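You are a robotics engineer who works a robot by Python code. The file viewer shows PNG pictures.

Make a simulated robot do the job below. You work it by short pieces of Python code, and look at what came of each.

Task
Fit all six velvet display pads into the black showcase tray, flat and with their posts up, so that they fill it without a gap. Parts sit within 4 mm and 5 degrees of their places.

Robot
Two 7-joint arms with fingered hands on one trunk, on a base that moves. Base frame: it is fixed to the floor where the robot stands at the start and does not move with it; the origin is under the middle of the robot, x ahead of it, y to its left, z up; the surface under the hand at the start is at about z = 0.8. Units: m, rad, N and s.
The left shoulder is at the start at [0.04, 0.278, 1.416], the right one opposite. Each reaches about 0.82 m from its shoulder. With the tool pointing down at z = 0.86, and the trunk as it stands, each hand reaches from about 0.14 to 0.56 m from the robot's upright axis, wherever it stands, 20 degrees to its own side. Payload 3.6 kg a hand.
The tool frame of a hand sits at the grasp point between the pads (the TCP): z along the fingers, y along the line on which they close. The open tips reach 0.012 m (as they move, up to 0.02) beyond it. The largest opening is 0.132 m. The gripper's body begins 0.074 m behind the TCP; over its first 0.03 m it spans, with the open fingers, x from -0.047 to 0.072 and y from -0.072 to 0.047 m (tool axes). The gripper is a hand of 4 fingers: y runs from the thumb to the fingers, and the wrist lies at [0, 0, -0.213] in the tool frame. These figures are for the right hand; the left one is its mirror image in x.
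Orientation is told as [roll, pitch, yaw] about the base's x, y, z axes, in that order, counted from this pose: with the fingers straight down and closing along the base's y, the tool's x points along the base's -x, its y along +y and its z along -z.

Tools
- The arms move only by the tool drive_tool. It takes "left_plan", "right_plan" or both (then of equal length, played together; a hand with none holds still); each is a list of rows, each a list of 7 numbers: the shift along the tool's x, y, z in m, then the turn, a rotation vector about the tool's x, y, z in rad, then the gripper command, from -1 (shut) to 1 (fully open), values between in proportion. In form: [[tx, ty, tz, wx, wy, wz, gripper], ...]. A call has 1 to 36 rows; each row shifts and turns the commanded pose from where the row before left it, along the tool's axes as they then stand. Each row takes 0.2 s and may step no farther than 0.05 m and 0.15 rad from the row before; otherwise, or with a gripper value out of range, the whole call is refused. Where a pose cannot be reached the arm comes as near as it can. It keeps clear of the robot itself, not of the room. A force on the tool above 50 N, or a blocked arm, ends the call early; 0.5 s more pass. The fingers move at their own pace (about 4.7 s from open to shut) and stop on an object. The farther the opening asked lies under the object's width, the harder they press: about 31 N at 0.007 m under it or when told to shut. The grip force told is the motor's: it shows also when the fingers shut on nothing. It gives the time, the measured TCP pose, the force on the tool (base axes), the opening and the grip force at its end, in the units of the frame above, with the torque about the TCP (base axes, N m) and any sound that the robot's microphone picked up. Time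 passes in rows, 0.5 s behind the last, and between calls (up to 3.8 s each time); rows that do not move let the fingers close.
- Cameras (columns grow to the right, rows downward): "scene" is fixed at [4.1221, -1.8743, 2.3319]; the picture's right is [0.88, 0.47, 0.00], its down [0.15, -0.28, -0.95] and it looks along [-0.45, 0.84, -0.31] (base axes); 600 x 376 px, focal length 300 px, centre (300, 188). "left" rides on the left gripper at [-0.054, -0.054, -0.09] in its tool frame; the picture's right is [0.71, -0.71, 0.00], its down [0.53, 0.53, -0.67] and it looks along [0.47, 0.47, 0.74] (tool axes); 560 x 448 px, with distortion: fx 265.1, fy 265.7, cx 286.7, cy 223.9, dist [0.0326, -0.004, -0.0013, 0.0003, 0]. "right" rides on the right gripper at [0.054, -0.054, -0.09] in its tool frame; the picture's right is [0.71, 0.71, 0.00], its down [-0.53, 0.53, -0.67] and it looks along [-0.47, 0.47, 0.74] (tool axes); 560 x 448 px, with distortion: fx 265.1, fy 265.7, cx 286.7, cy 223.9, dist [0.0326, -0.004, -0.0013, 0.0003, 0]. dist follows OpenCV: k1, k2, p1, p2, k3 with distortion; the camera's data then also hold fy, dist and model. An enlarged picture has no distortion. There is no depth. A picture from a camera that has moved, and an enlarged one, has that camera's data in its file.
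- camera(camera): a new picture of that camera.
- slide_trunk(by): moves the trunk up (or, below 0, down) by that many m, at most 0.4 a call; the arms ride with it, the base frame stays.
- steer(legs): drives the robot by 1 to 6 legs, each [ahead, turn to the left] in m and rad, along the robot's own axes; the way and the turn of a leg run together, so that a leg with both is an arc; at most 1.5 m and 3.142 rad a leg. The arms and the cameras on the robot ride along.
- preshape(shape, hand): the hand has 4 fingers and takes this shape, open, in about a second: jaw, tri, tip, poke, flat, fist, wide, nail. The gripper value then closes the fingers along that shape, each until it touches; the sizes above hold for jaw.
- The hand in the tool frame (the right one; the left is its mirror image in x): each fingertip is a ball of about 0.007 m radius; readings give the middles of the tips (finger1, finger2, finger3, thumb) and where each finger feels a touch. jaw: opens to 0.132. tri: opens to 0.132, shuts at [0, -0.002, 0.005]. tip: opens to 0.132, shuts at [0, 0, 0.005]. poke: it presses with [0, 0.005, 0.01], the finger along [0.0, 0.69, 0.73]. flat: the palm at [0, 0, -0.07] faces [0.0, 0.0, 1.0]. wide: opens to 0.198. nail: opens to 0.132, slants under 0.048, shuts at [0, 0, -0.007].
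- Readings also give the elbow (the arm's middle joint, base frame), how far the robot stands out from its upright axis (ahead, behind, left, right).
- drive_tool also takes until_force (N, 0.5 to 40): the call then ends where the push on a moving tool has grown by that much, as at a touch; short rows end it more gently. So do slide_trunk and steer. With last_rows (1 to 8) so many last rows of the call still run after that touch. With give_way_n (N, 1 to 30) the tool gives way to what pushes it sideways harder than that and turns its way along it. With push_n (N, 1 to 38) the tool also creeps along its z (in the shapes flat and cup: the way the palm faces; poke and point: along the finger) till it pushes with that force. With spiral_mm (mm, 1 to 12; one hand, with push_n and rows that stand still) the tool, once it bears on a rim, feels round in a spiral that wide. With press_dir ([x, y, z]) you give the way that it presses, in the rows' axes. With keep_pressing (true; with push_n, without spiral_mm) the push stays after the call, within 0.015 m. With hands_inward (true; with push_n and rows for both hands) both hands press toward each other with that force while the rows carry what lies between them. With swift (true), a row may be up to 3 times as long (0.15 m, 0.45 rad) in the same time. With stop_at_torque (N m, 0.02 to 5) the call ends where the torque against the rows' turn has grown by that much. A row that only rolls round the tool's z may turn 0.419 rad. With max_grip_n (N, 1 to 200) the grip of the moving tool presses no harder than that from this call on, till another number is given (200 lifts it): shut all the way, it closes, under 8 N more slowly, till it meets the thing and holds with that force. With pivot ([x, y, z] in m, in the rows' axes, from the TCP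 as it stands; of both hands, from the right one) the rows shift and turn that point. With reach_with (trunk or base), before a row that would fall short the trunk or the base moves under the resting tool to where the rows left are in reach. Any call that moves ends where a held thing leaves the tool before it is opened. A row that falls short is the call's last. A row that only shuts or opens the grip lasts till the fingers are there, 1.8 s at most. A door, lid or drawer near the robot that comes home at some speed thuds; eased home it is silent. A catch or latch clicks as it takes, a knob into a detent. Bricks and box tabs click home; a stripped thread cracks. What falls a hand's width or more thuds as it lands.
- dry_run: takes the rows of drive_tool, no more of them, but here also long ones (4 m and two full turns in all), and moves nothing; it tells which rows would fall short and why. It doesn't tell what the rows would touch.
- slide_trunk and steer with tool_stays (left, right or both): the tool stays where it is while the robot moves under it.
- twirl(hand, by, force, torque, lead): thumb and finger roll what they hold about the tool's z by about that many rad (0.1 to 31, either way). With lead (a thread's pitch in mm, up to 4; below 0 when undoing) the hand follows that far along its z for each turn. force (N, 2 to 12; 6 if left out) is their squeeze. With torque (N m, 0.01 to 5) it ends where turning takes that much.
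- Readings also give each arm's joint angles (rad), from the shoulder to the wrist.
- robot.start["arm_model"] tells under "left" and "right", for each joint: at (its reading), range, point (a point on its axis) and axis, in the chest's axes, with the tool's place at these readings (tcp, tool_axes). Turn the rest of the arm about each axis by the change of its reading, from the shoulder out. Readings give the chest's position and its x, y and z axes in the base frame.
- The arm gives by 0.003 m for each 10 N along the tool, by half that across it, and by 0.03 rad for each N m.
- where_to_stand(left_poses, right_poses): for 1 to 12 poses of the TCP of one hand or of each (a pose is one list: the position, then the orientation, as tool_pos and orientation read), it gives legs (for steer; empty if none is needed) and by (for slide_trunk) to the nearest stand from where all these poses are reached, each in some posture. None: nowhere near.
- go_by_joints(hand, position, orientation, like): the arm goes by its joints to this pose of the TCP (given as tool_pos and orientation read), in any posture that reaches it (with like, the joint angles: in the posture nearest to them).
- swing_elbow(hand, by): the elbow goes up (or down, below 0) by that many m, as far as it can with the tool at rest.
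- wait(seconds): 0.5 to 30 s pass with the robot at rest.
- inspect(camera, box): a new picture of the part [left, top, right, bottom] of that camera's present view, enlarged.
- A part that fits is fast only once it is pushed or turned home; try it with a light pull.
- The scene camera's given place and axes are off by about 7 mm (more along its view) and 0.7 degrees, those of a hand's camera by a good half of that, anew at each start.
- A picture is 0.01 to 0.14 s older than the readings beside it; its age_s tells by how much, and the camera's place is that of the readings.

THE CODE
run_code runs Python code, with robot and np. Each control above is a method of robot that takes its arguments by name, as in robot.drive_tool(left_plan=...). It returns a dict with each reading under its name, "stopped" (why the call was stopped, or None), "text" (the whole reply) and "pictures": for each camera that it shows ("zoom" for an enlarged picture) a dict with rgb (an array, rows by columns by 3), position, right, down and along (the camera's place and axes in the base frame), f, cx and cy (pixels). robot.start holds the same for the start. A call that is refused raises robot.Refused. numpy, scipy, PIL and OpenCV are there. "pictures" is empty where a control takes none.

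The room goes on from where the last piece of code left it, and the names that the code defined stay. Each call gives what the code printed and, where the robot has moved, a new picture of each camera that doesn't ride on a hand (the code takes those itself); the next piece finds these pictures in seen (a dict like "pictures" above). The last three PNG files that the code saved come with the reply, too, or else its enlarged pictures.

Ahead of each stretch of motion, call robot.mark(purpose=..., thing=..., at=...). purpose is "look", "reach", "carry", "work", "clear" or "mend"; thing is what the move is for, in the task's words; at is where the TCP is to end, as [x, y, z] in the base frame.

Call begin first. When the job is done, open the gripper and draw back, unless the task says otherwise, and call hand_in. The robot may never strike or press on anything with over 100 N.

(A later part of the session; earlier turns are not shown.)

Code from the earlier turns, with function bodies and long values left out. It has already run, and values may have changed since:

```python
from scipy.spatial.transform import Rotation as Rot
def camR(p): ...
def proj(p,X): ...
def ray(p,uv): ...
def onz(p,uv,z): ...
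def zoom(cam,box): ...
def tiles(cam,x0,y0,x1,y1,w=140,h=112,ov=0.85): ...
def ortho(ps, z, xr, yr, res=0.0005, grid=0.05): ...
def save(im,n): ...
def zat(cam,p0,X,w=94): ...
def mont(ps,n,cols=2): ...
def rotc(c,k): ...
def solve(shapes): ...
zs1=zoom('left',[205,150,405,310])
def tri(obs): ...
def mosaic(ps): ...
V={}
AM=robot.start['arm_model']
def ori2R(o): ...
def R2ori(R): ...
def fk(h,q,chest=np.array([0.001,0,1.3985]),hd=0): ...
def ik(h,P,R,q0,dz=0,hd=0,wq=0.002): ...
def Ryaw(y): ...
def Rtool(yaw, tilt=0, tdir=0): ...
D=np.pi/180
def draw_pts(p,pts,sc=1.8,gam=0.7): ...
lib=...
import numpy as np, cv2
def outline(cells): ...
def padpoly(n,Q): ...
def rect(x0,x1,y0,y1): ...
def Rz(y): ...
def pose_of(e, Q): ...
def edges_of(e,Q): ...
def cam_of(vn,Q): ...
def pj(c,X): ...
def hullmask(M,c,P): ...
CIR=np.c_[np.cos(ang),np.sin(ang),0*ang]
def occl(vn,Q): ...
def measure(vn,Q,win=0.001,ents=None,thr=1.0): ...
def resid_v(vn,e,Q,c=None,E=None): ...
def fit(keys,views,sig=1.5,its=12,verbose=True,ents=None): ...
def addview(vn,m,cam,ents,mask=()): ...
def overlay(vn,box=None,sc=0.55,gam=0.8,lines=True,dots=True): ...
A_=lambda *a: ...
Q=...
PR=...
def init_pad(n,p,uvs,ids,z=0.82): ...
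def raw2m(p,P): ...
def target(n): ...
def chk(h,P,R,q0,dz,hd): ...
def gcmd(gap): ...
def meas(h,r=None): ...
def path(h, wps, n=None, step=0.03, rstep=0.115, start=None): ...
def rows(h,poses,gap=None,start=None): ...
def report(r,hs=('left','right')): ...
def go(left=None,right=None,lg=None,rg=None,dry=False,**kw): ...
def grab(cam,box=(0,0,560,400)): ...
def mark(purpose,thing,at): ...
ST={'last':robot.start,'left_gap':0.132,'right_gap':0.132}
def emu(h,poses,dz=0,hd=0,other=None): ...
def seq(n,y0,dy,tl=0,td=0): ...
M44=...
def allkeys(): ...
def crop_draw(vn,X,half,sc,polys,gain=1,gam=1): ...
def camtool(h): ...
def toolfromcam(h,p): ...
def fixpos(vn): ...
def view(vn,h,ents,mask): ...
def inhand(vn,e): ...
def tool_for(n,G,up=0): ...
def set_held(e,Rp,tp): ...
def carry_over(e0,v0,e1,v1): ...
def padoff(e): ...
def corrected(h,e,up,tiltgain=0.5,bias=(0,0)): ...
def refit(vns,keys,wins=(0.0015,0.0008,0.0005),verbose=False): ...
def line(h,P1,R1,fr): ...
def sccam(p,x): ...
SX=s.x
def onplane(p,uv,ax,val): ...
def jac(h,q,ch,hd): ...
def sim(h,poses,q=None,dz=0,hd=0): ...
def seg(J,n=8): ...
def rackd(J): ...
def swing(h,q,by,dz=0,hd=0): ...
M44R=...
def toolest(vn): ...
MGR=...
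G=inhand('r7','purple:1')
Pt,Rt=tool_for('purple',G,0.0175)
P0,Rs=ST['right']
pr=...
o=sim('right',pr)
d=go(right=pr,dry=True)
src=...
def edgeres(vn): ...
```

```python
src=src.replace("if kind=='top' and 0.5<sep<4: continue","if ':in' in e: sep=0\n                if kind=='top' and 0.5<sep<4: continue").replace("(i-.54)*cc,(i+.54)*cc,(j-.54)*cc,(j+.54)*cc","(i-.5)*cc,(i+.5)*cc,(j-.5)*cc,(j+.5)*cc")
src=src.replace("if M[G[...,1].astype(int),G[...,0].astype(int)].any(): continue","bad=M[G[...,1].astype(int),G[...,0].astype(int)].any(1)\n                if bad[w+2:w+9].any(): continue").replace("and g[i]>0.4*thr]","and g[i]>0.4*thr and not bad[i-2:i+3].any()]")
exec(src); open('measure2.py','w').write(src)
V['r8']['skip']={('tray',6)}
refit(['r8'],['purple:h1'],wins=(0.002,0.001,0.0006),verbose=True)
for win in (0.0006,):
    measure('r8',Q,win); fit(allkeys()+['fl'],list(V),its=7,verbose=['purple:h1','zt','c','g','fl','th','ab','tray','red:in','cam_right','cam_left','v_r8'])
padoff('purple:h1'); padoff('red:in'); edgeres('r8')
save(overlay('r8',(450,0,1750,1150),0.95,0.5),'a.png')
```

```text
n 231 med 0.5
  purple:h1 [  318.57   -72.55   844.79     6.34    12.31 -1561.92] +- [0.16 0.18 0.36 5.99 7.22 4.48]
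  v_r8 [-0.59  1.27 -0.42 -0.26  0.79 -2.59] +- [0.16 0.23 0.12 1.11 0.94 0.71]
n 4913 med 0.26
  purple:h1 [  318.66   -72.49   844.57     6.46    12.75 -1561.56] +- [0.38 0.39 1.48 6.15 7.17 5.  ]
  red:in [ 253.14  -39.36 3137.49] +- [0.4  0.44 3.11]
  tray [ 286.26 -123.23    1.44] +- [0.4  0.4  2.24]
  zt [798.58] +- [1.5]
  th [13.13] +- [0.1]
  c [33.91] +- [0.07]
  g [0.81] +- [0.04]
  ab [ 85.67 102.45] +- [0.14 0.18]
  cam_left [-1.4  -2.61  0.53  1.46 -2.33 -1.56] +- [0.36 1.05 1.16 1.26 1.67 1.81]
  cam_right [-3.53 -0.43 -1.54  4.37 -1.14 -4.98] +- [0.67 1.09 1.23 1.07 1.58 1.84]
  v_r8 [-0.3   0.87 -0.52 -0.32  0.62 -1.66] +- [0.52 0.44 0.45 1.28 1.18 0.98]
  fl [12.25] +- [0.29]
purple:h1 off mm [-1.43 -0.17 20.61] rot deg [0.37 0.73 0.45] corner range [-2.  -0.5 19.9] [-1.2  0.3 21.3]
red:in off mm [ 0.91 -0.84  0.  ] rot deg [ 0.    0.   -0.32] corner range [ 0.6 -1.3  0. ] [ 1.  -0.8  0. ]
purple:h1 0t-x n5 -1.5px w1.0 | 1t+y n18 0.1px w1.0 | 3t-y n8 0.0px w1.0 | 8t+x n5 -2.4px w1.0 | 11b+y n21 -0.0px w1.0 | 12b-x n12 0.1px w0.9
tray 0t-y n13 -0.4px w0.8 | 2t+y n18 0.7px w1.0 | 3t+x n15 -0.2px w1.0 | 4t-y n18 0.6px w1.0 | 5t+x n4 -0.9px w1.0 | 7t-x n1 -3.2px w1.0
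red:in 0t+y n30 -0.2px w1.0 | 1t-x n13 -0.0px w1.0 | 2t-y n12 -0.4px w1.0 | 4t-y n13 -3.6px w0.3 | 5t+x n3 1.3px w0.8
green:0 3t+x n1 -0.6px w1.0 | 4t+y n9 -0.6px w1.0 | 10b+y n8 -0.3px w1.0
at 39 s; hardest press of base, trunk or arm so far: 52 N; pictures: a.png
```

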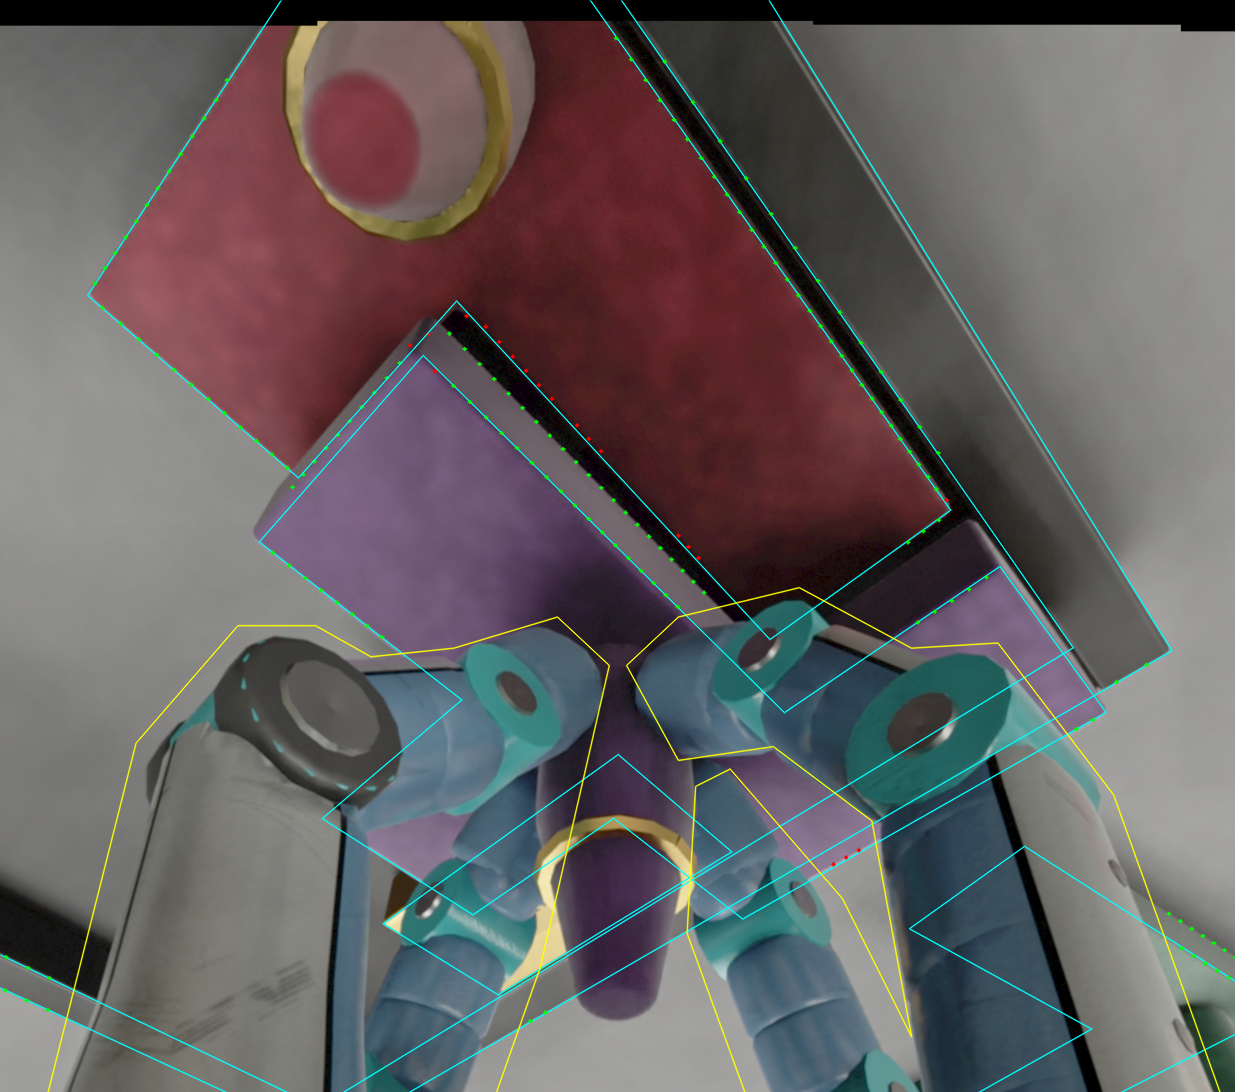

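```python
from scipy.optimize import minimize
def dens(P,st=0.004):
    return np.vstack([np.linspace(a,b,max(2,int(np.linalg.norm(b-a)/st)),endpoint=False) for a,b in zip(P,np.roll(P,-1,0))])
def sdist(X,P):
    A=P[None]; B=np.roll(P,-1,0)[None]; X=X[:,None]; d=B-A; t=np.clip(((X-A)*d).sum(-1)/(d*d).sum(-1),0,1)
    dist=np.linalg.norm(X-A-t[...,None]*d,axis=-1).min(1)
    cr=((A[...,1]>X[...,1])!=(B[...,1]>X[...,1]))&(X[...,0]<A[...,0]+(X[...,1]-A[...,1])*d[...,0]/np.where(abs(d[...,1])<1e-12,1e-12,d[...,1]))
    return np.where(cr.sum(1)%2==1,-dist,dist)
PLACED=['red:in']
def gaps(P,skip=None):
    A,_,_=edges_of('tray',Q); out={'wall':(-sdist(P,A[:4,:2])).min()}
    for n,O in [('plate',A[8:12,:2])]+[(e,edges_of(e,Q)[0][:,:2]) for e in PLACED if e!=skip]: out[n]=min(sdist(P,O).min(),sdist(O,P).min())
    return out
def bestbias(n):
    t,y=target(n); P=padpoly(n,Q)
    poly=lambda x:P@Rz(y+x[2]*D)[:2,:2].T+t[:2]+x[:2]/1000
    f=lambda x:-min(min(gaps(poly(x)).values())*1000,1.3)+0.25*(x@x)
    s=minimize(f,np.zeros(3),method='Nelder-Mead',options=dict(initial_simplex=np.vstack([np.zeros(3),np.eye(3)*0.3]),xatol=1e-3,fatol=1e-4))
    print('bias',s.x.round(2),{k:round(float(v)*1000,2) for k,v in gaps(poly(s.x)).items()}); return s.x*A_(.001,.001,D)
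def corrected(h,e,up,tiltgain=0.5,bias=(0,0,0)):
    d,rv=padoff(e); Rp,tp=pose_of(e,Q); C=Rot.from_rotvec(-rv*A_(tiltgain,tiltgain,1)+[0,0,bias[2]]).as_matrix()
    Pm=meas(h)[0]; Pn=tp-d+[bias[0],bias[1],up]+C@(Pm-tp)
    return ST[h][0]+(Pn-Pm),C@ST[h][1]
def heldgaps(e):
    A,_,K=edges_of(e,Q); print(' gaps',{k:round(float(v)*1000,2) for k,v in gaps(A[len(A)//2:,:2]).items()})
def look_held(h,v1,e1,v0,e0,others,mask,skip=(),wins=(0.002,0.001,0.0006)):
    view(v1,h,[e1]+others,mask); V[v1]['skip']=set(skip); carry_over(e0,v0,e1,v1)
    PR[e1]=(Q[e1].copy(),A_(.01,.01,.002,.012,.012,.1))
    for win in wins:
        measure(v1,Q,win,others); fit(['v_'+v1],[v1],verbose=False,sig=1.5 if win<0.002 else 4,ents=others); carry_over(e0,v0,e1,v1)
    refit([v1],[e1],wins=(0.001,0.0006),verbose=True); padoff(e1); heldgaps(e1); edgeres(v1)
bias=bestbias('purple')
P1,R1=corrected('right','purple:h1',0.0155,0.4,bias)
r=go(right=path('right',[(P1,R1)],n=3),until_force=4)
look_held('right','r9','purple:h2','r8','purple:h1',['tray','red:in','green:0'],MGR,[('tray',6)])
save(overlay('r9',(450,0,1750,1150),0.8,0.5),'a.png')
```

```text
bias [ 0.2  -0.51 -0.01] {'wall': 1.51, 'plate': 0.83, 'red:in': 0.83}
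purple:h1 off mm [-1.43 -0.17 20.61] rot deg [0.37 0.73 0.45] corner range [-2.  -0.5 19.9] [-1.2  0.3 21.3]
t 39.8 stopped None chest [0.0007, 0.0007, 1.3995] base [0.001, 0.0013, -0.002]
right pos [ 0.32   -0.0712  0.8598] err mm [ 1.1 -0.1  1.3] rot err deg [0.33 0.01 0.21] F [0.1, -0.2, -1.4] T [0.04, 0.0, 0.04] gap 0.0156 grip 18.1 
  q [0.084, -0.148, -0.499, 1.452, -0.089, -1.585, 0.511] elbow [0.0689, -0.2214, 1.098]
  > right_touch: [[0.0096, 0.0002, 0.0047], [-0.0006, 0.0099, 0.0046], [-0.0111, 0.0004, 0.0059], [-0.0017, -0.0103, 0.0041]]
  > right joints allow a turn about the tool's z of: [0.0, -4.887]
  > hardest press of base, trunk or arm so far: 52 N
  > stops so far: 1
n 226 med 0.4
  purple:h2 [  321.72   -72.34   838.77     6.13    14.69 -1567.06] +- [0.15 0.18 0.32 4.92 7.07 4.48]
  v_r9 [-0.35  0.52  0.08 -0.17  0.22 -0.21] +- [0.16 0.22 0.11 1.08 0.97 0.65]
purple:h2 off mm [ 1.63 -0.01 14.81] rot deg [0.35 0.84 0.13] corner range [ 1.3 -0.1 14. ] [ 1.6  0.2 15.6]
 gaps {'wall': 0.24, 'plate': 0.22, 'red:in': 0.21}
purple:h2 0t-x n6 -0.6px w1.0 | 1t+y n18 0.3px w1.0 | 3t-y n8 -0.1px w1.0 | 5t-y n3 1.0px w1.0 | 8t+x n5 -2.7px w1.0 | 11b+y n21 0.0px w1.0 | 12b-x n12 0.0px w0.9
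tray 0t-y n14 -0.6px w0.8 | 2t+y n17 0.8px w1.0 | 3t+x n8 -0.1px w1.0 | 4t-y n18 0.7px w1.0 | 5t+x n4 -0.9px w1.0 | 8p-y n1 0.3px w1.0 | 11p-x n2 -0.2px w1.0
red:in 0t+y n29 -0.0px w1.0 | 1t-x n11 0.2px w1.0 | 2t-y n12 -0.3px w1.0 | 3t+x n11 2.4px w0.8 | 4t-y n4 -4.4px w0.3 | 5t+x n2 0.2px w0.5
green:0 3t+x n1 -0.3px w1.0 | 4t+y n10 -0.7px w1.0 | 10b+y n9 -0.1px w1.0
at 40 s; hardest press of base, trunk or arm so far: 52 N; pictures: scene, a.png
```

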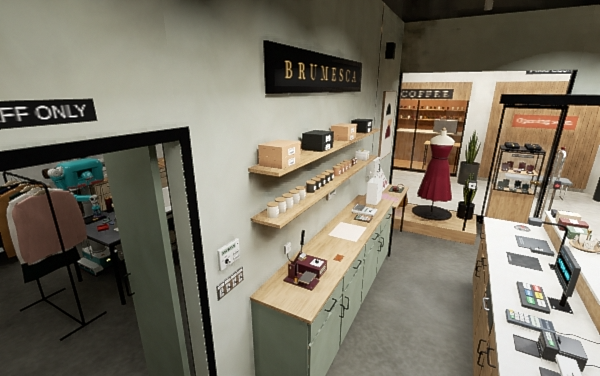

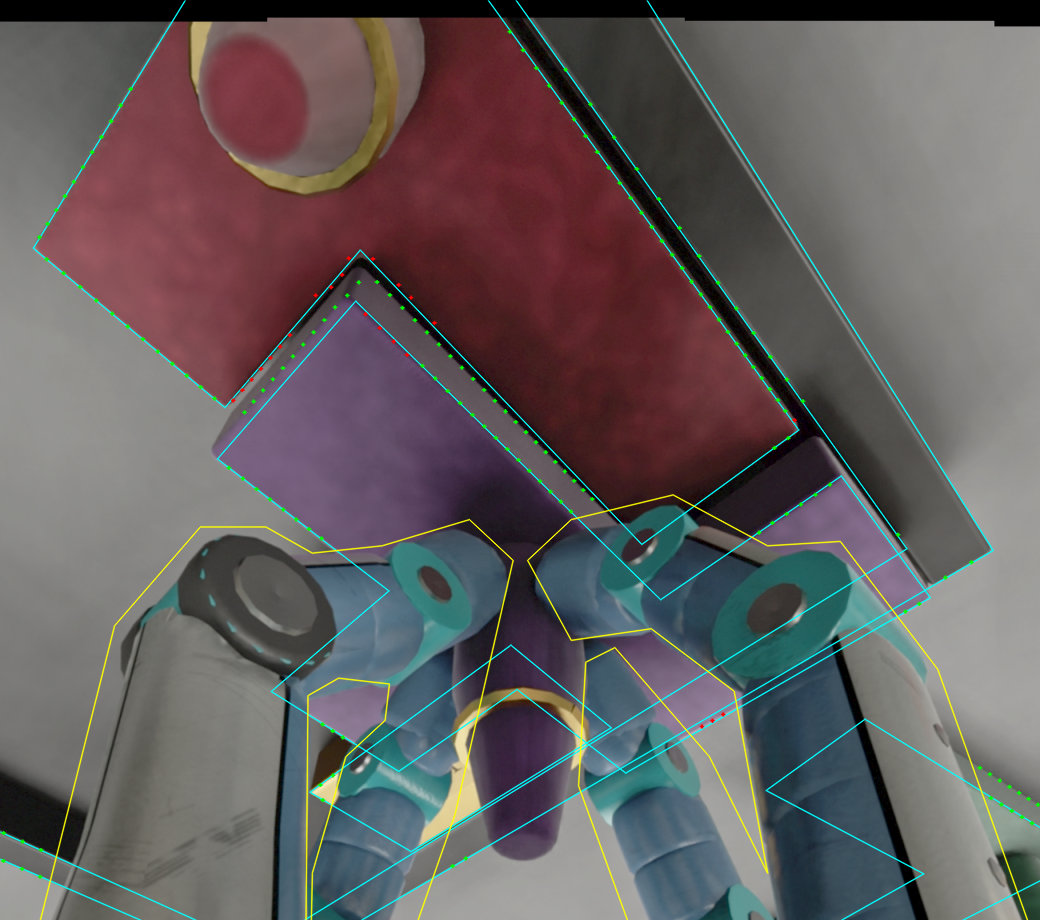

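```python
def insert(h,e,bias,force=3.5,tiltgain=0.4,end=-0.002):
    P1,R1=corrected(h,e,end,tiltgain,bias); z0=ST[h][0][2]; dz=z0-P1[2]
    zs=[z0-0.0003,z0-0.0015,z0-0.0035]; zs+=list(np.linspace(zs[-1],P1[2]+0.004,4)[1:])+[P1[2]+0.002,P1[2]]
    r=go(**{h:[(A_(P1[0],P1[1],z),R1) for z in zs]},until_force=force)
    if r['stopped']: ST[h]=(A_(P1[0],P1[1],meas(h)[0][2]),R1)
    return r
r=insert('right','purple:h2',bias+[0.0003,0,0])
look_held('right','r10','purple:h3','r9','purple:h2',['tray','red:in','green:0'],MGR,[('tray',6)]+[('purple:h3',k) for k in range(10,20)])
save(overlay('r10',(450,0,1750,1150),0.8,0.5),'a.png')
```

```text
purple:h2 off mm [ 1.63 -0.01 14.81] rot deg [0.35 0.84 0.13] corner range [ 1.3 -0.1 14. ] [ 1.6  0.2 15.6]
t 41.9 stopped None chest [0.0007, 0.0008, 1.3995] base [0.001, 0.0013, -0.002]
right pos [ 0.318  -0.0721  0.8436] err mm [ 0.4 -0.6  1.9] rot err deg [ 0.13  0.17 -0.17] F [0.5, 0.4, 1.8] T [0.0, 0.03, 0.0] gap 0.0163 grip 17.8 
  q [0.084, -0.148, -0.501, 1.398, -0.098, -1.531, 0.525] elbow [0.0689, -0.2214, 1.098]
  > right_touch: [[0.0091, 0.0, 0.005], [-0.0004, 0.0103, 0.0053], [-0.0111, 0.0004, 0.0053], [-0.0016, -0.0101, 0.0043]]
  > right joints allow a turn about the tool's z of: [0.0, -4.887]
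  > hardest press of base, trunk or arm so far: 52 N
  > stops so far: 1
n 177 med 0.61
  purple:h3 [  320.85   -73.52   822.58    -6.38    -3.37 -1567.8 ] +- [0.56 0.29 0.53 6.82 7.   5.69]
  v_r10 [ 0.61  1.45  0.36 -0.07 -0.57 -2.76] +- [0.16 0.24 0.11 1.19 1.   0.63]
purple:h3 off mm [ 0.76 -1.19 -1.38] rot deg [-0.37 -0.19  0.09] corner range [ 0.7 -1.4 -1.6] [ 0.9 -1.2 -1. ]
 gaps {'wall': 0.89, 'plate': 0.09, 'red:in': 1.34}
purple:h3 0t-x n6 1.0px w1.0 | 1t+y n18 0.0px w1.0 | 2t-x n3 -3.6px w0.3 | 3t-y n8 -0.3px w1.0 | 5t-y n4 0.3px w1.0 | 8t+x n5 1.4px w1.0
tray 0t-y n19 -0.4px w1.0 | 1t-x n3 -0.8px w1.0 | 2t+y n16 1.5px w1.0 | 4t-y n16 0.2px w1.0 | 5t+x n10 2.5px w1.0
red:in 0t+y n25 -0.3px w1.0 | 1t-x n8 0.9px w1.0 | 2t-y n12 -1.2px w1.0
green:0 3t+x n1 0.6px w1.0 | 4t+y n12 -0.8px w1.0 | 10b+y n11 -0.3px w1.0
at 42 s; hardest press of base, trunk or arm so far: 52 N; pictures: scene, a.png
```

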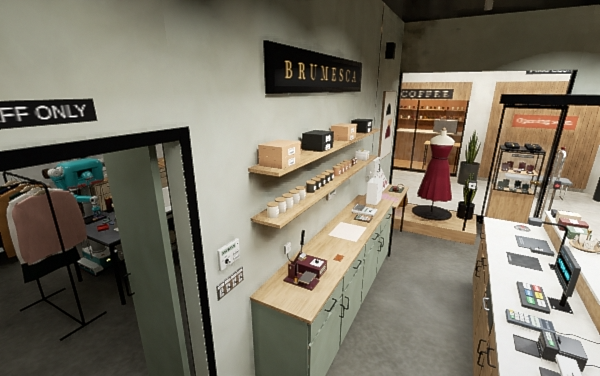

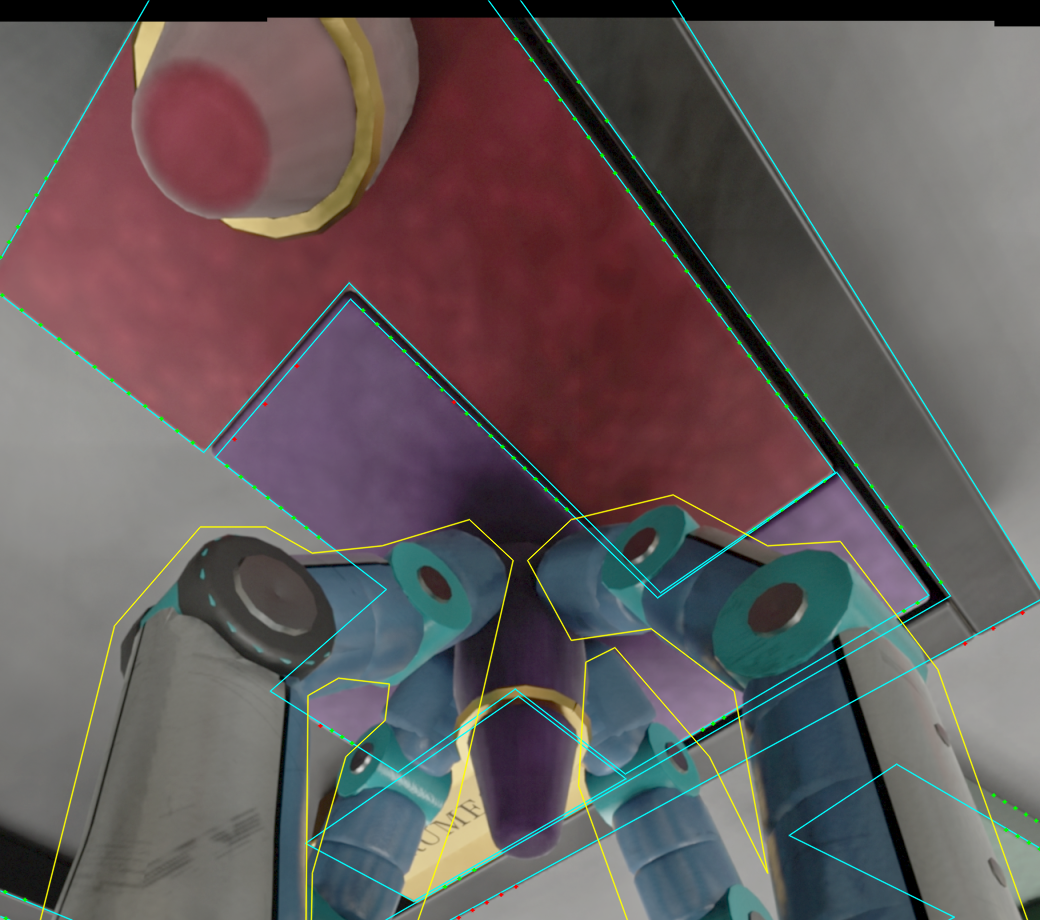

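```python
Q['purple:in']=A_(*Q['purple:h3'][[0,1,5]]); PLACED.append('purple:in')
for vn,uv in (('l4',[(130,455),(70,530),(10,600)]),('l7',[(522,560),(517,650),(513,740)])):
    c=cam_of(vn,Q); v=ray(c,np.array(uv)/0.55); o=c['position']
    for d in v:
        t=-(o[:2]@d[:2])/(d[:2]@d[:2]); print(vn,'closest to axis',o+t*d,np.linalg.norm((o+t*d)[:2]).round(4))
zq=sccam(zoom('scene',[70,178,125,225]),SX)
im=draw_pts(zq,[('',[0,0,z]) for z in (0.8,0.9,1.0,1.1,1.2)])
for z,rad in ((0.8,0.08),(0.9,0.07),(1.1,0.06)):
    cv2.polylines(im,[(proj(zq,CIR*rad+[0,0,z])*1.8).astype(np.int32)],True,(0,255,255),1)
for z in (1.2,1.22): cv2.polylines(im,[(proj(zq,np.c_[rect(-0.11,0.11,-0.21,0.21),np.full(4,z)])*1.8).astype(np.int32)],True,(255,0,255),1)
save(im,'a.png')
c=cam_of('l7',Q); print('table edge',onz(c,np.array([(560,560),(700,580),(790,600)])/0.55,0.799))
c0=cam_of('l0',Q); z1=dict(zs1); z1.update({k:c0[k] for k in ('position','right','down','along')})
print('pin tip',tri([(z1,(418,422)),(c,A_(73,725)/0.55)]),'pin base',tri([(z1,(404,353)),(c,A_(128,648)/0.55)]))
for hd in (-20,-22,-25):
  for dz in (-0.1,-0.13):
    for a in [('cream',3,87,12,160),('cream',3,87,12,130),('cream',3,87,8,150),('cream',3,87,0,0),('blue',7,83,12,150),('pink',94,-94,16,90)]:
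        print(hd,dz,a,emu('left',seq(*a),dz,hd*D)[:125])
```

```text
l4 closest to axis [0.0102 0.0648 0.7426] 0.0656
l4 closest to axis [0.0091 0.0617 0.7917] 0.0624
l4 closest to axis [0.0086 0.0604 0.8285] 0.061
l7 closest to axis [ 0.0056 -0.0527  0.7363] 0.053
l7 closest to axis [ 0.0068 -0.0579  0.8471] 0.0583
l7 closest to axis [ 0.008  -0.0626  0.9311] 0.0631
table edge [[ 0.0898 -0.0791  0.799 ]
 [ 0.0956 -0.2172  0.799 ]
 [ 0.0889 -0.3173  0.799 ]]
pin tip (array([0.1881, 0.1556, 1.0234]), [0.0, 0.0]) pin base (array([0.1951, 0.1515, 0.989 ]), [0.0001, 0.0001])
-20 -0.1 ('cream', 3, 87, 12, 160) left hand would fall short: row 5, 6 (row 5: the arm would meet the robot's body; short by 0.025 m and 0.07 rad; the last pos
-20 -0.1 ('cream', 3, 87, 12, 130) left hand would fall short: row 5, 6 (row 5: the arm would meet the robot's body; short by 0.013 m and 0.035 rad; the last po
-20 -0.1 ('cream', 3, 87, 8, 150) left hand would fall short: row 6 (row 6: the arm would meet the robot's body; short by 0.063 m and 0.0 rad; the last pose is
-20 -0.1 ('cream', 3, 87, 0, 0) every row is in reach
-20 -0.1 ('blue', 7, 83, 12, 150) every row is in reach
-20 -0.1 ('pink', 94, -94, 16, 90) every row is in reach
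-20 -0.13 ('cream', 3, 87, 12, 160) left hand would fall short: row 5, 6 (row 5: the arm would meet the robot's body; short by 0.013 m and 0.035 rad; the last po
-20 -0.13 ('cream', 3, 87, 12, 130) left hand would fall short: row 6 (row 6: the arm would meet the robot's body; short by 0.066 m and 0.0 rad; the last pose is
-20 -0.13 ('cream', 3, 87, 8, 150) left hand would fall short: row 6 (row 6: the arm would meet the robot's body; short by 0.043 m and 0.0 rad; the last pose is
-20 -0.13 ('cream', 3, 87, 0, 0) every row is in reach
-20 -0.13 ('blue', 7, 83, 12, 150) every row is in reach
-20 -0.13 ('pink', 94, -94, 16, 90) every row is in reach
-22 -0.1 ('cream', 3, 87, 12, 160) left hand would fall short: row 5, 6 (row 5: the arm would meet the robot's body; short by 0.013 m and 0.035 rad; the last po
-22 -0.1 ('cream', 3, 87, 12, 130) left hand would fall short: row 6 (row 6: the arm would meet the robot's body; short by 0.063 m and 0.0 rad; the last pose is
-22 -0.1 ('cream', 3, 87, 8, 150) left hand would fall short: row 6 (row 6: the arm would meet the robot's body; short by 0.025 m and 0.0 rad; the last pose is
-22 -0.1 ('cream', 3, 87, 0, 0) every row is in reach
-22 -0.1 ('blue', 7, 83, 12, 150) every row is in reach
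-22 -0.1 ('pink', 94, -94, 16, 90) every row is in reach
-22 -0.13 ('cream', 3, 87, 12, 160) left hand would fall short: row 6 (row 6: the arm would meet the robot's body; short by 0.066 m and 0.0 rad; the last pose is
-22 -0.13 ('cream', 3, 87, 12, 130) left hand would fall short: row 6 (row 6: the arm would meet the robot's body; short by 0.026 m and 0.0 rad; the last pose is
-22 -0.13 ('cream', 3, 87, 8, 150) every row is in reach
-22 -0.13 ('cream', 3, 87, 0, 0) every row is in reach
-22 -0.13 ('blue', 7, 83, 12, 150) every row is in reach
-22 -0.13 ('pink', 94, -94, 16, 90) every row is in reach
-25 -0.1 ('cream', 3, 87, 12, 160) left hand would fall short: row 6 (row 6: the arm would meet the robot's body; short by 0.038 m and 0.0 rad; the last pose is
-25 -0.1 ('cream', 3, 87, 12, 130) every row is in reach
-25 -0.1 ('cream', 3, 87, 8, 150) every row is in reach
-25 -0.1 ('cream', 3, 87, 0, 0) every row is in reach
-25 -0.1 ('blue', 7, 83, 12, 150) every row is in reach
-25 -0.1 ('pink', 94, -94, 16, 90) every row is in reach
-25 -0.13 ('cream', 3, 87, 12, 160) every row is in reach
-25 -0.13 ('cream', 3, 87, 12, 130) every row is in reach
-25 -0.13 ('cream', 3, 87, 8, 150) every row is in reach
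-25 -0.13 ('cream', 3, 87, 0, 0) every row is in reach
-25 -0.13 ('blue', 7, 83, 12, 150) every row is in reach
-25 -0.13 ('pink', 94, -94, 16, 90) every row is in reach
at 42 s; hardest press of base, trunk or arm so far: 52 N; pictures: scene, a.png
```

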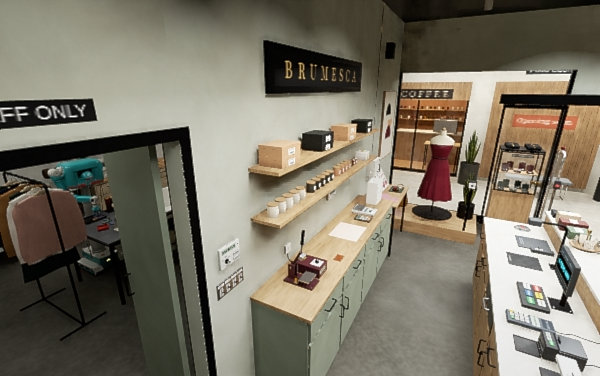

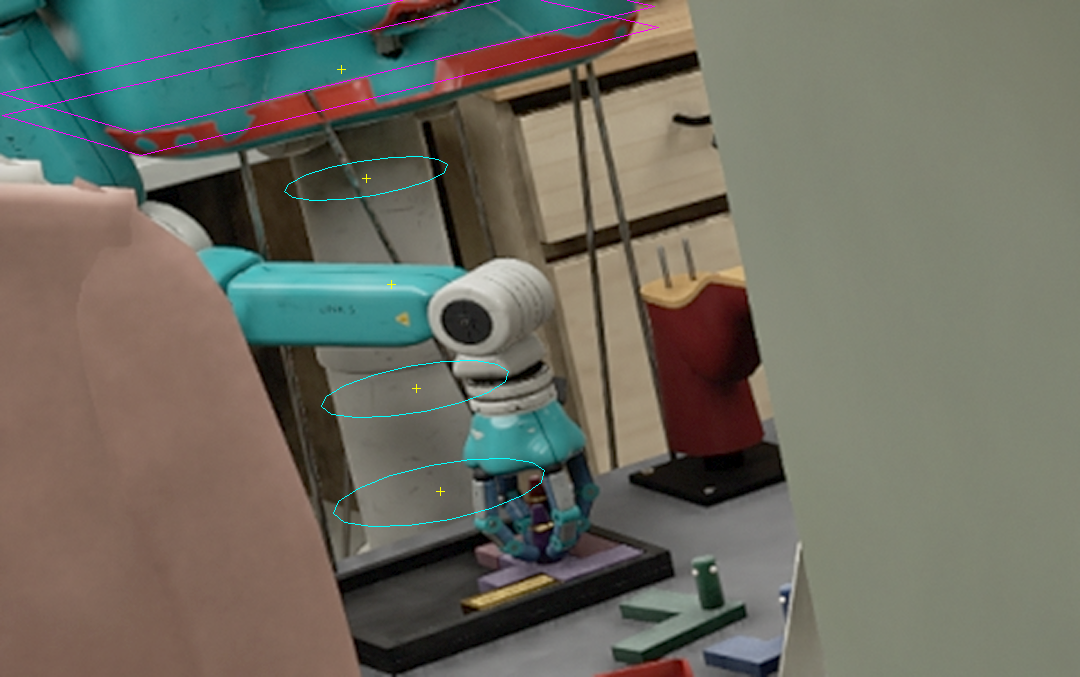

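```python
P0,Rs=ST['right']; Pk=A_(0.295,-0.30,0.98)
pr=path('right',[(P0+[0,0,0.055],Rs),(A_(0.31,-0.14,0.955),Rs),(Pk,Rs)])
o=sim('right',pr); print(len(pr),min(rackd(x[1]) for x in o),o[-1][1][3],o[-1][0])
for hd in (0,-8,-16,-23): print(hd,rackd(fk('right',o[-1][0],hd=hd*D)[2]).round(3))
d=go(right=pr,rg=0.045,dry=True)
if 'every row' in d['text']:
    mark('clear','purple velvet display pad',Pk)
    r=go(right=[ST['right']],rg=0.042)
    r=go(right=pr); print(r['stands out'])
    view('r11','right',['tray'],M44R); save(overlay('r11',gam=0.6),'a.png')
```

```text
13 0.15442617834356634 [ 0.0245 -0.3491  1.0939] [-0.0739  0.2237 -0.108   2.1245  0.2322 -2.0048  0.1896]
0 0.154
-8 0.128
-16 0.112
-23 0.128
every row is in reach
right fingertips at the last pose, as now bent (base frame): [[0.295, -0.288, 0.976], [0.31, -0.301, 0.976], [0.296, -0.315, 0.976], [0.283, -0.301, 0.977]]
t 43.1 stopped None chest [0.0008, 0.0007, 1.3995] base [0.001, 0.0013, -0.002]
right pos [ 0.3165 -0.0719  0.8436] err mm [-1.1 -0.4  1.9] rot err deg [ 0.01  0.16 -0.17] F [0.5, -0.1, -1.1] T [-0.01, 0.02, 0.01] gap 0.0417 grip 0.0 
  q [0.084, -0.148, -0.501, 1.395, -0.099, -1.527, 0.527] elbow [0.0689, -0.2214, 1.098]
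  > left_mean force: [0.13, 0.03, -0.07]
  > right_mean force: [-0.5, -0.09, 1.19]
  > right joints allow a turn about the tool's z of: [0.0, -4.887]
  > hardest press of base, trunk or arm so far: 52 N
  > stops so far: 1
t 46.2 stopped None chest [0.0005, 0.0006, 1.399] base [0.001, 0.0013, -0.002]
right pos [ 0.2961 -0.3005  0.9793] err mm [ 1.1 -0.5 -0.7] rot err deg [ 0.13  0.17 -0.17] F [0.2, 0.5, -0.8] T [-0.02, 0.01, 0.02] gap 0.0422 grip 0.0 
  q [-0.065, 0.281, -0.136, 2.128, 0.295, -1.998, 0.253] elbow [0.0268, -0.3654, 1.1003]
  > right joints allow a turn about the tool's z of: [2.793, -4.189]
  > hardest press of base, trunk or arm so far: 52 N
  > stops so far: 1
[0.545, 0.25, 0.448, 0.427]
at 46 s; hardest press of base, trunk or arm so far: 52 N; pictures: scene, a.png
```

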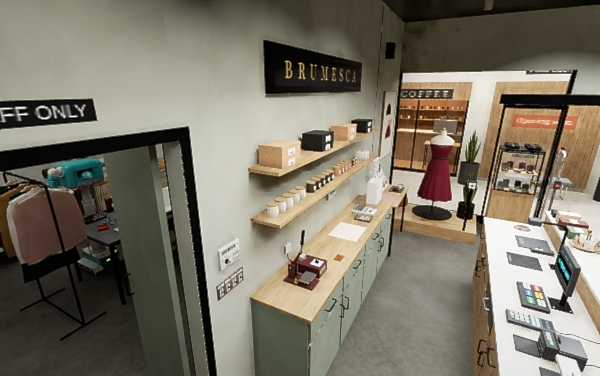

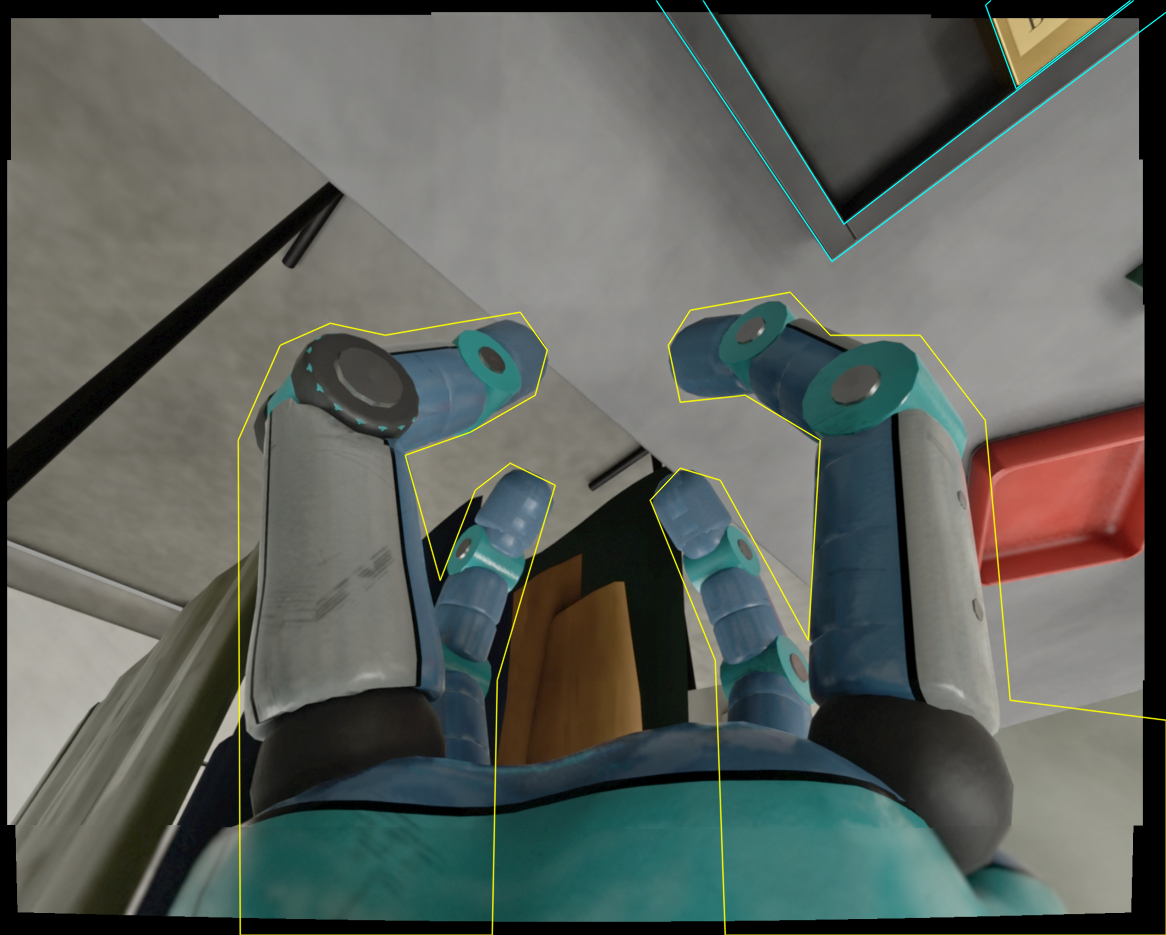

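```python
pg=Q['green:0']
mark('reach','green velvet display pad',[pg[0],pg[1],0.833])
r=robot.steer(legs=[[0,-0.40]]); ST['last']=r; ST['left']=meas('left'); ST['right']=meas('right'); report(r); print(r['left_orientation'],r['chest axes'])
view('l8','left',['green:0','blue:0','cream:0'],M44); save(overlay('l8'),'a.png')
```

```text
t 48.2 stopped None chest [0.0039, 0.0165, 1.3992] base [0.001, 0.0164, -0.398]
left pos [ 0.5131 -0.04    1.0842] err mm [0. 0. 0.] rot err deg [0. 0. 0.] F [-0.7, -0.5, 0.2] T [0.03, 0.01, 0.0] gap 0.0442 grip 0.1 
  q [1.239, 0.648, -1.311, 1.48, -1.749, 1.412, -1.478] elbow [0.456, 0.2411, 1.3478]
right pos [ 0.1571 -0.3766  0.9796] err mm [0. 0. 0.] rot err deg [0. 0. 0.] F [0.9, -0.4, -0.1] T [0.0, 0.01, 0.01] gap 0.0422 grip 0.0 
  q [-0.065, 0.281, -0.136, 2.128, 0.293, -1.998, 0.253] elbow [-0.113, -0.3342, 1.0997]
  > hardest press of base, trunk or arm so far: 52 N
  > stops so far: 1
[-0.003, -0.004, -1.38] [[0.9206, -0.3905, 0.0002], [0.3905, 0.9206, 0.0001], [-0.0002, 0.0, 1.0]]
at 48 s; hardest press of base, trunk or arm so far: 52 N; pictures: scene, a.png
```

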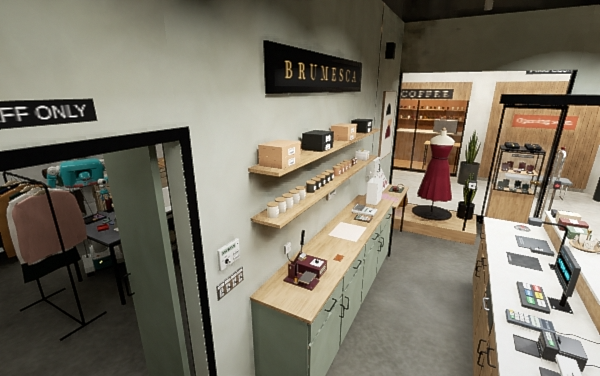

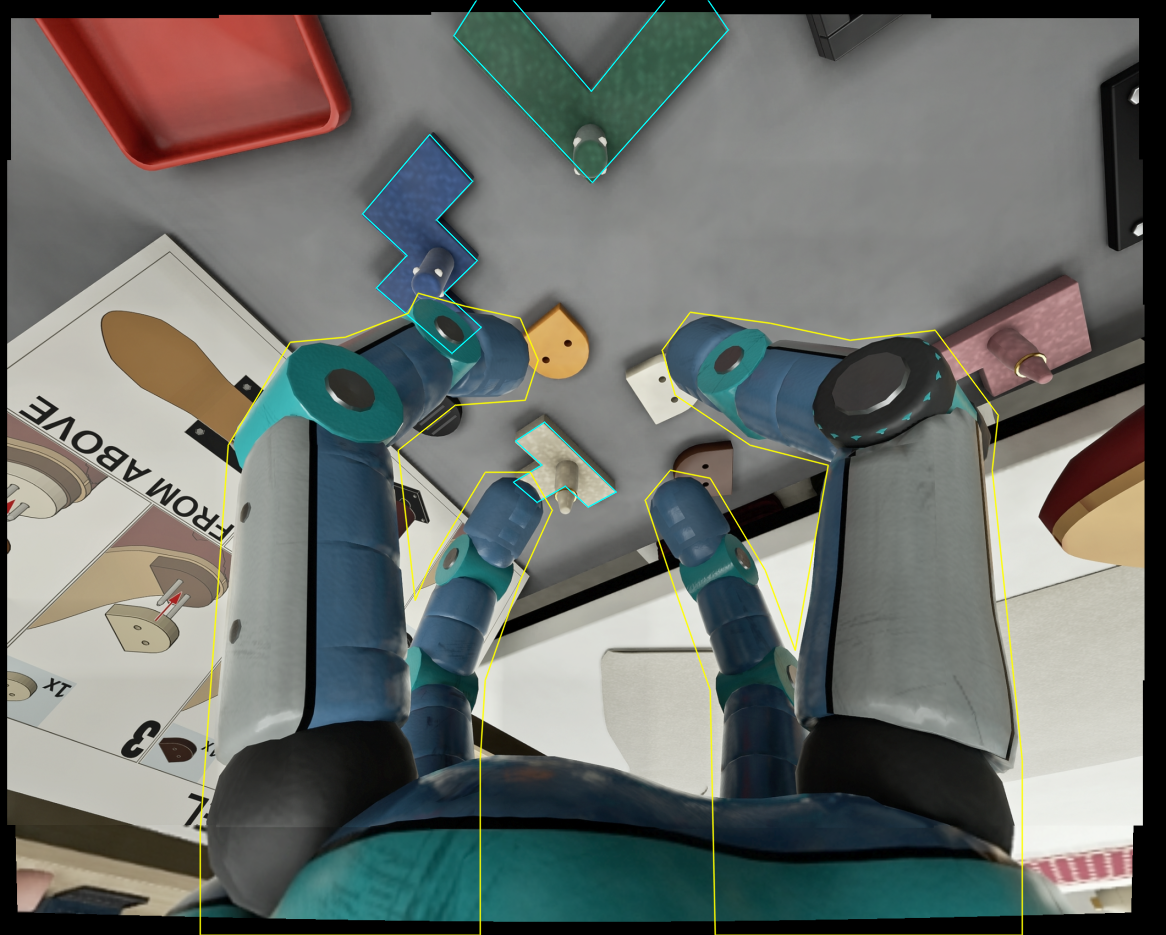

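```python
V['l8']['ents']+=['pink:0','tray']; PR['v_l8']=(np.zeros(6),A_(*[.002]*3,*[.004]*3))
refit(['l8'],[],wins=(0.002,0.001,0.0007),verbose=True)
c=cam_of('l8',Q)
print('toe',tri([(z1,(56,155)),(c,A_(1040,518)/0.55)]), tri([(z1,(47,178)),(c,A_(1062,550)/0.55)]))
def frame(dz=0):
    r=ST['last']; a=r['chest axes'][0]; return A_(*r['chest position'])+[0,0,dz],np.arctan2(a[1],a[0])
def sim(h,poses,q=None,dz=0):
    q=np.array(ST['last'][h+'_joint angles'] if q is None else q,float); ch,hd=frame(dz); lo,hi=np.array(AM[h]['range']).T; out=[]
    for P,R in poses:
        for it in range(30):
            p,Rq,J,Ja=jac(h,q,ch,hd); e=np.r_[P-p,Rot.from_matrix(R@Rq.T).as_rotvec()]
            if abs(e).max()<1e-4: break
            dq=Ja.T@np.linalg.solve(Ja@Ja.T+1e-4*np.eye(6),e); q=np.clip(q+dq*min(1,0.1/abs(dq).max()),lo,hi)
        out.append((q.copy(),J,np.linalg.norm(e[:3]),P,R))
    return out
SHOE=[((0.27,0.10,0.93),(0.37,0.195,1.035)),((0.37,0.115,0.97),(0.41,0.175,1.035)),((0.15,0.105,0.8),(0.27,0.19,1.0)),((0.18,0.13,1.0),(0.2,0.16,1.026))]
def shoed(S): return min(np.linalg.norm(np.maximum(np.maximum(np.array(a)-S,S-np.array(b)),0),axis=1).min() for a,b in SHOE)
def clear(o):
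    out=[]
    for q,J,e,P,R in o:
        T=lambda L:np.array(L)@R.T+P
        out.append([shoed(np.linspace(J[1],J[3],8))-0.06,shoed(np.linspace(J[3],J[5],10))-0.04,min(shoed(T([[0,0,-.213]]))-0.055,shoed(T([[0,0,-.17],[0,0,-.14]]))-0.04,shoed(T([[0,0,-.09],[0,0,-.03]]))-0.058),shoed(T([[-.065,-.065,-.105]]))-0.025])
    return np.min(out,0).round(3)
def simseq(plan):
    q=None; st=ST['left']; last=0
    for a,dz in plan:
        st=(st[0]+[0,0,dz-last],st[1]); last=dz; ws=seq(*a)
        for k,w in enumerate(ws+[ws[3]]):
            o=sim('left',path('left',[w],start=st),q,dz); st=w; q=o[-1][0]; print('  ',a[0],k,clear(o),o[-1][1][3].round(2),np.round(q,2),round(max(x[2] for x in o),4))
simseq([(('green',-78,168),-0.11),(('blue',7,83,10,150),-0.11),(('cream',3,87),-0.11)])
print(); simseq([(('green',-78,168),0)])
```

```text
n 256 med 0.38
  v_l8 [ 0.93 -0.92 -0.38 -0.42 -0.78  0.72] +- [0.53 0.76 0.31 1.81 1.06 0.81]
toe (array([0.3994, 0.1646, 0.9985]), [0.0018, 0.0018]) (array([0.4027, 0.1583, 1.0204]), [0.0014, 0.0014])
   green 0 [0.112 0.1   0.129 0.213] [0.44 0.22 1.2 ] [ 1.15  0.53 -1.37  1.32 -1.84  1.3  -1.51] 0.0
   green 1 [0.075 0.058 0.132 0.217] [0.42 0.2  1.17] [ 1.07  0.44 -1.41  1.14 -1.88  1.19 -1.58] 0.0001
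   green 2 [0.057 0.058 0.114 0.219] [0.41 0.21 1.15] [ 1.    0.42 -1.24  1.73 -2.08  1.57  0.37] 0.0001
   green 3 [-0.04  -0.02   0.12   0.116] [0.31 0.16 1.05] [ 0.69  0.05 -1.17  1.84 -2.44  1.92  1.98] 0.0
   green 4 [-0.055 -0.035  0.153  0.116] [0.3  0.17 1.04] [ 0.63  0.07 -1.27  1.67 -2.53  1.72  1.91] 0.0
   green 5 [-0.054 -0.034  0.153  0.116] [0.31 0.16 1.05] [ 0.69  0.05 -1.17  1.84 -2.44  1.92  1.98] 0.0
   blue 0 [-0.037 -0.017  0.122  0.117] [0.43 0.2  1.18] [ 1.1   0.44 -1.14  0.9  -2.    1.2  -0.38] 0.0
   blue 1 [0.061 0.065 0.179 0.318] [0.41 0.16 1.16] [ 1.06  0.29 -1.15  0.61 -2.    1.06 -0.52] 0.0
   blue 2 [0.061 0.065 0.165 0.237] [0.41 0.17 1.16] [ 1.05  0.31 -1.15  1.34 -2.23  1.56  0.84] 0.0
   blue 3 [0.028 0.048 0.173 0.198] [0.33 0.08 1.12] [ 0.99 -0.07 -1.11  1.28 -2.36  1.82  1.76] 0.0
   blue 4 [0.009 0.029 0.22  0.2  ] [0.31 0.08 1.1 ] [ 0.91 -0.13 -1.2   1.07 -2.43  1.63  1.69] 0.0
   blue 5 [0.011 0.031 0.22  0.2  ] [0.33 0.08 1.12] [ 0.99 -0.07 -1.11  1.28 -2.36  1.82  1.76] 0.0
   cream 0 [0.025 0.045 0.09  0.169] [0.44 0.31 1.19] [ 0.98  0.77 -1.07  0.93 -1.82  1.32 -0.81] 0.0
   cream 1 [0.1   0.103 0.197 0.3  ] [0.43 0.27 1.16] [ 0.95  0.62 -1.08  0.66 -1.83  1.2  -0.94] 0.0
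   cream 2 [0.083 0.076 0.092 0.187] [0.42 0.25 1.15] [ 0.95  0.56 -1.08  1.55 -2.05  1.54  0.72] 0.0001
   cream 3 [0.024 0.044 0.104 0.175] [0.33 0.08 1.12] [ 0.98 -0.1  -1.11  1.28 -2.3   1.68  1.79] 0.0001
   cream 4 [0.01  0.03  0.25  0.218] [0.31 0.08 1.1 ] [ 0.91 -0.15 -1.19  1.07 -2.36  1.49  1.71] 0.0
   cream 5 [0.011 0.031 0.25  0.218] [0.33 0.08 1.12] [ 0.98 -0.1  -1.11  1.28 -2.3   1.68  1.79] 0.0

   green 0 [0.156 0.12  0.13  0.216] [0.41 0.19 1.25] [ 1.01  0.34 -1.43  0.95 -1.9   1.11 -1.67] 0.0
   green 1 [0.124 0.086 0.132 0.217] [0.36 0.14 1.22] [ 0.95  0.12 -1.42  0.51 -1.85  0.98 -1.91] 0.0001
   green 2 [0.113 0.085 0.114 0.219] [0.38 0.2  1.21] [ 0.85  0.31 -1.33  1.45 -2.24  1.37  0.24] 0.0001
   green 3 [0.032 0.052 0.12  0.116] [0.26 0.18 1.13] [ 0.47  0.02 -1.19  1.57 -2.7   1.69  1.75] 0.0
   green 4 [0.03  0.036 0.153 0.116] [0.24 0.18 1.12] [ 0.44 -0.02 -1.24  1.3  -2.74  1.44  1.7 ] 0.0
   green 5 [0.03  0.038 0.153 0.116] [0.26 0.18 1.13] [ 0.47  0.02 -1.19  1.57 -2.7   1.69  1.75] 0.0
at 48 s; hardest press of base, trunk or arm so far: 52 N; pictures: none, as the robot has not moved
```

```python
def simseq(plan,q=None):
    st=ST['left']; last=0
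    for a,dz in plan:
        st=(st[0]+[0,0,dz-last],st[1]); last=dz; ws=seq(*a); cl=[]; qs=[]; er=[]
        for k,w in enumerate(ws+[ws[3]]):
            o=sim('left',path('left',[w],start=st),q,dz); st=w; q=o[-1][0]; cl.append(clear(o)); qs+=[x[0] for x in o]; er+=[x[2] for x in o]
            if k==4: el=o[-1][1][3].round(2)
        print('  ',a[0],np.min(cl,0),el,np.min(qs,0).round(2),np.max(qs,0).round(2),round(max(er),4))
    return q,st
ch,hd=frame()
for by in (0.06,0.10,0.13):
    q,tr=swing('left',ST['last']['left_joint angles'],by,0,hd); print(by,q,tr[-1][3])
    simseq([(('green',-78,168),0),(('blue',7,83,8,150),-0.11),(('cream',3,87),-0.11)],q)
    simseq([(('green',-78,168),-0.11)],q)
```

```text
0.06 [ 1.4678  0.6678 -1.6599  1.4814 -1.5132  1.1662 -1.4624] [0.4565 0.2071 1.4106]
   green [0.085 0.073 0.114 0.116] [0.32 0.14 1.18] [ 0.81  0.03 -1.81  0.51 -2.33  0.88 -1.89] [ 1.45  0.65 -1.59  1.58 -1.52  1.38  2.15] 0.0001
   blue [0.005 0.01  0.122 0.118] [0.35 0.06 1.17] [ 0.93 -0.05 -1.6   0.5  -2.25  0.99 -0.57] [ 1.34  0.5  -1.48  1.59 -1.63  1.46  2.11] 0.0001
   cream [0.081 0.101 0.09  0.168] [0.34 0.05 1.17] [ 1.07 -0.1  -1.61  0.67 -1.88  1.05 -0.93] [ 1.34  0.85 -1.49  1.57 -1.47  1.45  1.98] 0.0001
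   green [0.049 0.055 0.114 0.116] [0.38 0.12 1.14] [ 1.1   0.12 -1.75  1.14 -2.12  1.   -1.54] [ 1.45  0.65 -1.55  1.85 -1.52  1.44  2.35] 0.0001
0.1 [ 1.631   0.6319 -1.9112  1.4789 -1.3233  0.9886 -1.4936] [0.4517 0.1848 1.4512]
   green [0.144 0.097 0.114 0.116] [0.34 0.06 1.26] [ 1.07 -0.1  -2.15  0.51 -1.94  0.69 -1.9 ] [ 1.61  0.61 -1.91  1.57 -1.33  0.98  2.43] 0.0001
   blue [0.095 0.091 0.122 0.118] [0.34 0.02 1.24] [ 1.24 -0.14 -2.07  0.5  -1.9   0.78 -0.58] [ 1.72  0.46 -1.82  1.58 -1.29  1.02  2.38] 0.0001
   cream [0.134 0.124 0.09  0.168] [0.33 0.01 1.25] [ 1.17 -0.19 -2.1   0.67 -1.48  0.78 -0.96] [ 1.76  0.82 -1.84  1.56 -1.15  1.01  1.95] 0.0001
   green [0.144 0.098 0.114 0.116] [0.36 0.03 1.27] [ 1.37 -0.04 -2.08  1.14 -1.77  0.78 -1.55] [ 1.76  0.61 -1.92  1.84 -1.33  0.98  2.53] 0.0001
0.13 [ 1.7538  0.5729 -2.1096  1.4752 -1.1391  0.8488 -1.5561] [0.4423 0.1612 1.4801]
   green [0.15  0.101 0.114 0.116] [ 0.28 -0.01  1.32] [ 1.11 -0.4  -2.57  0.51 -1.45  0.15 -1.92] [ 1.94  0.56 -2.08  1.55 -0.93  0.84  2.54] 0.0201
   blue [0.1   0.095 0.122 0.118] [ 0.31 -0.01  1.27] [ 1.28 -0.32 -2.42  0.5  -1.45  0.34 -0.6 ] [ 1.91  0.42 -1.97  1.56 -0.98  0.86  2.48] 0.0001
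   cream [0.137 0.126 0.09  0.168] [ 0.3  -0.01  1.27] [ 1.21 -0.29 -2.32  0.66 -1.26  0.59 -0.98] [ 1.94  0.79 -1.96  1.55 -0.86  0.94  1.82] 0.0001
   green [0.164 0.109 0.114 0.116] [ 0.24 -0.04  1.36] [ 1.46 -0.4  -2.47  1.14 -1.2   0.1  -1.59] [ 2.38  0.56 -2.11  1.82 -0.18  0.84  1.85] 0.0361
at 48 s; hardest press of base, trunk or arm so far: 52 N; pictures: none, as the robot has not moved
```

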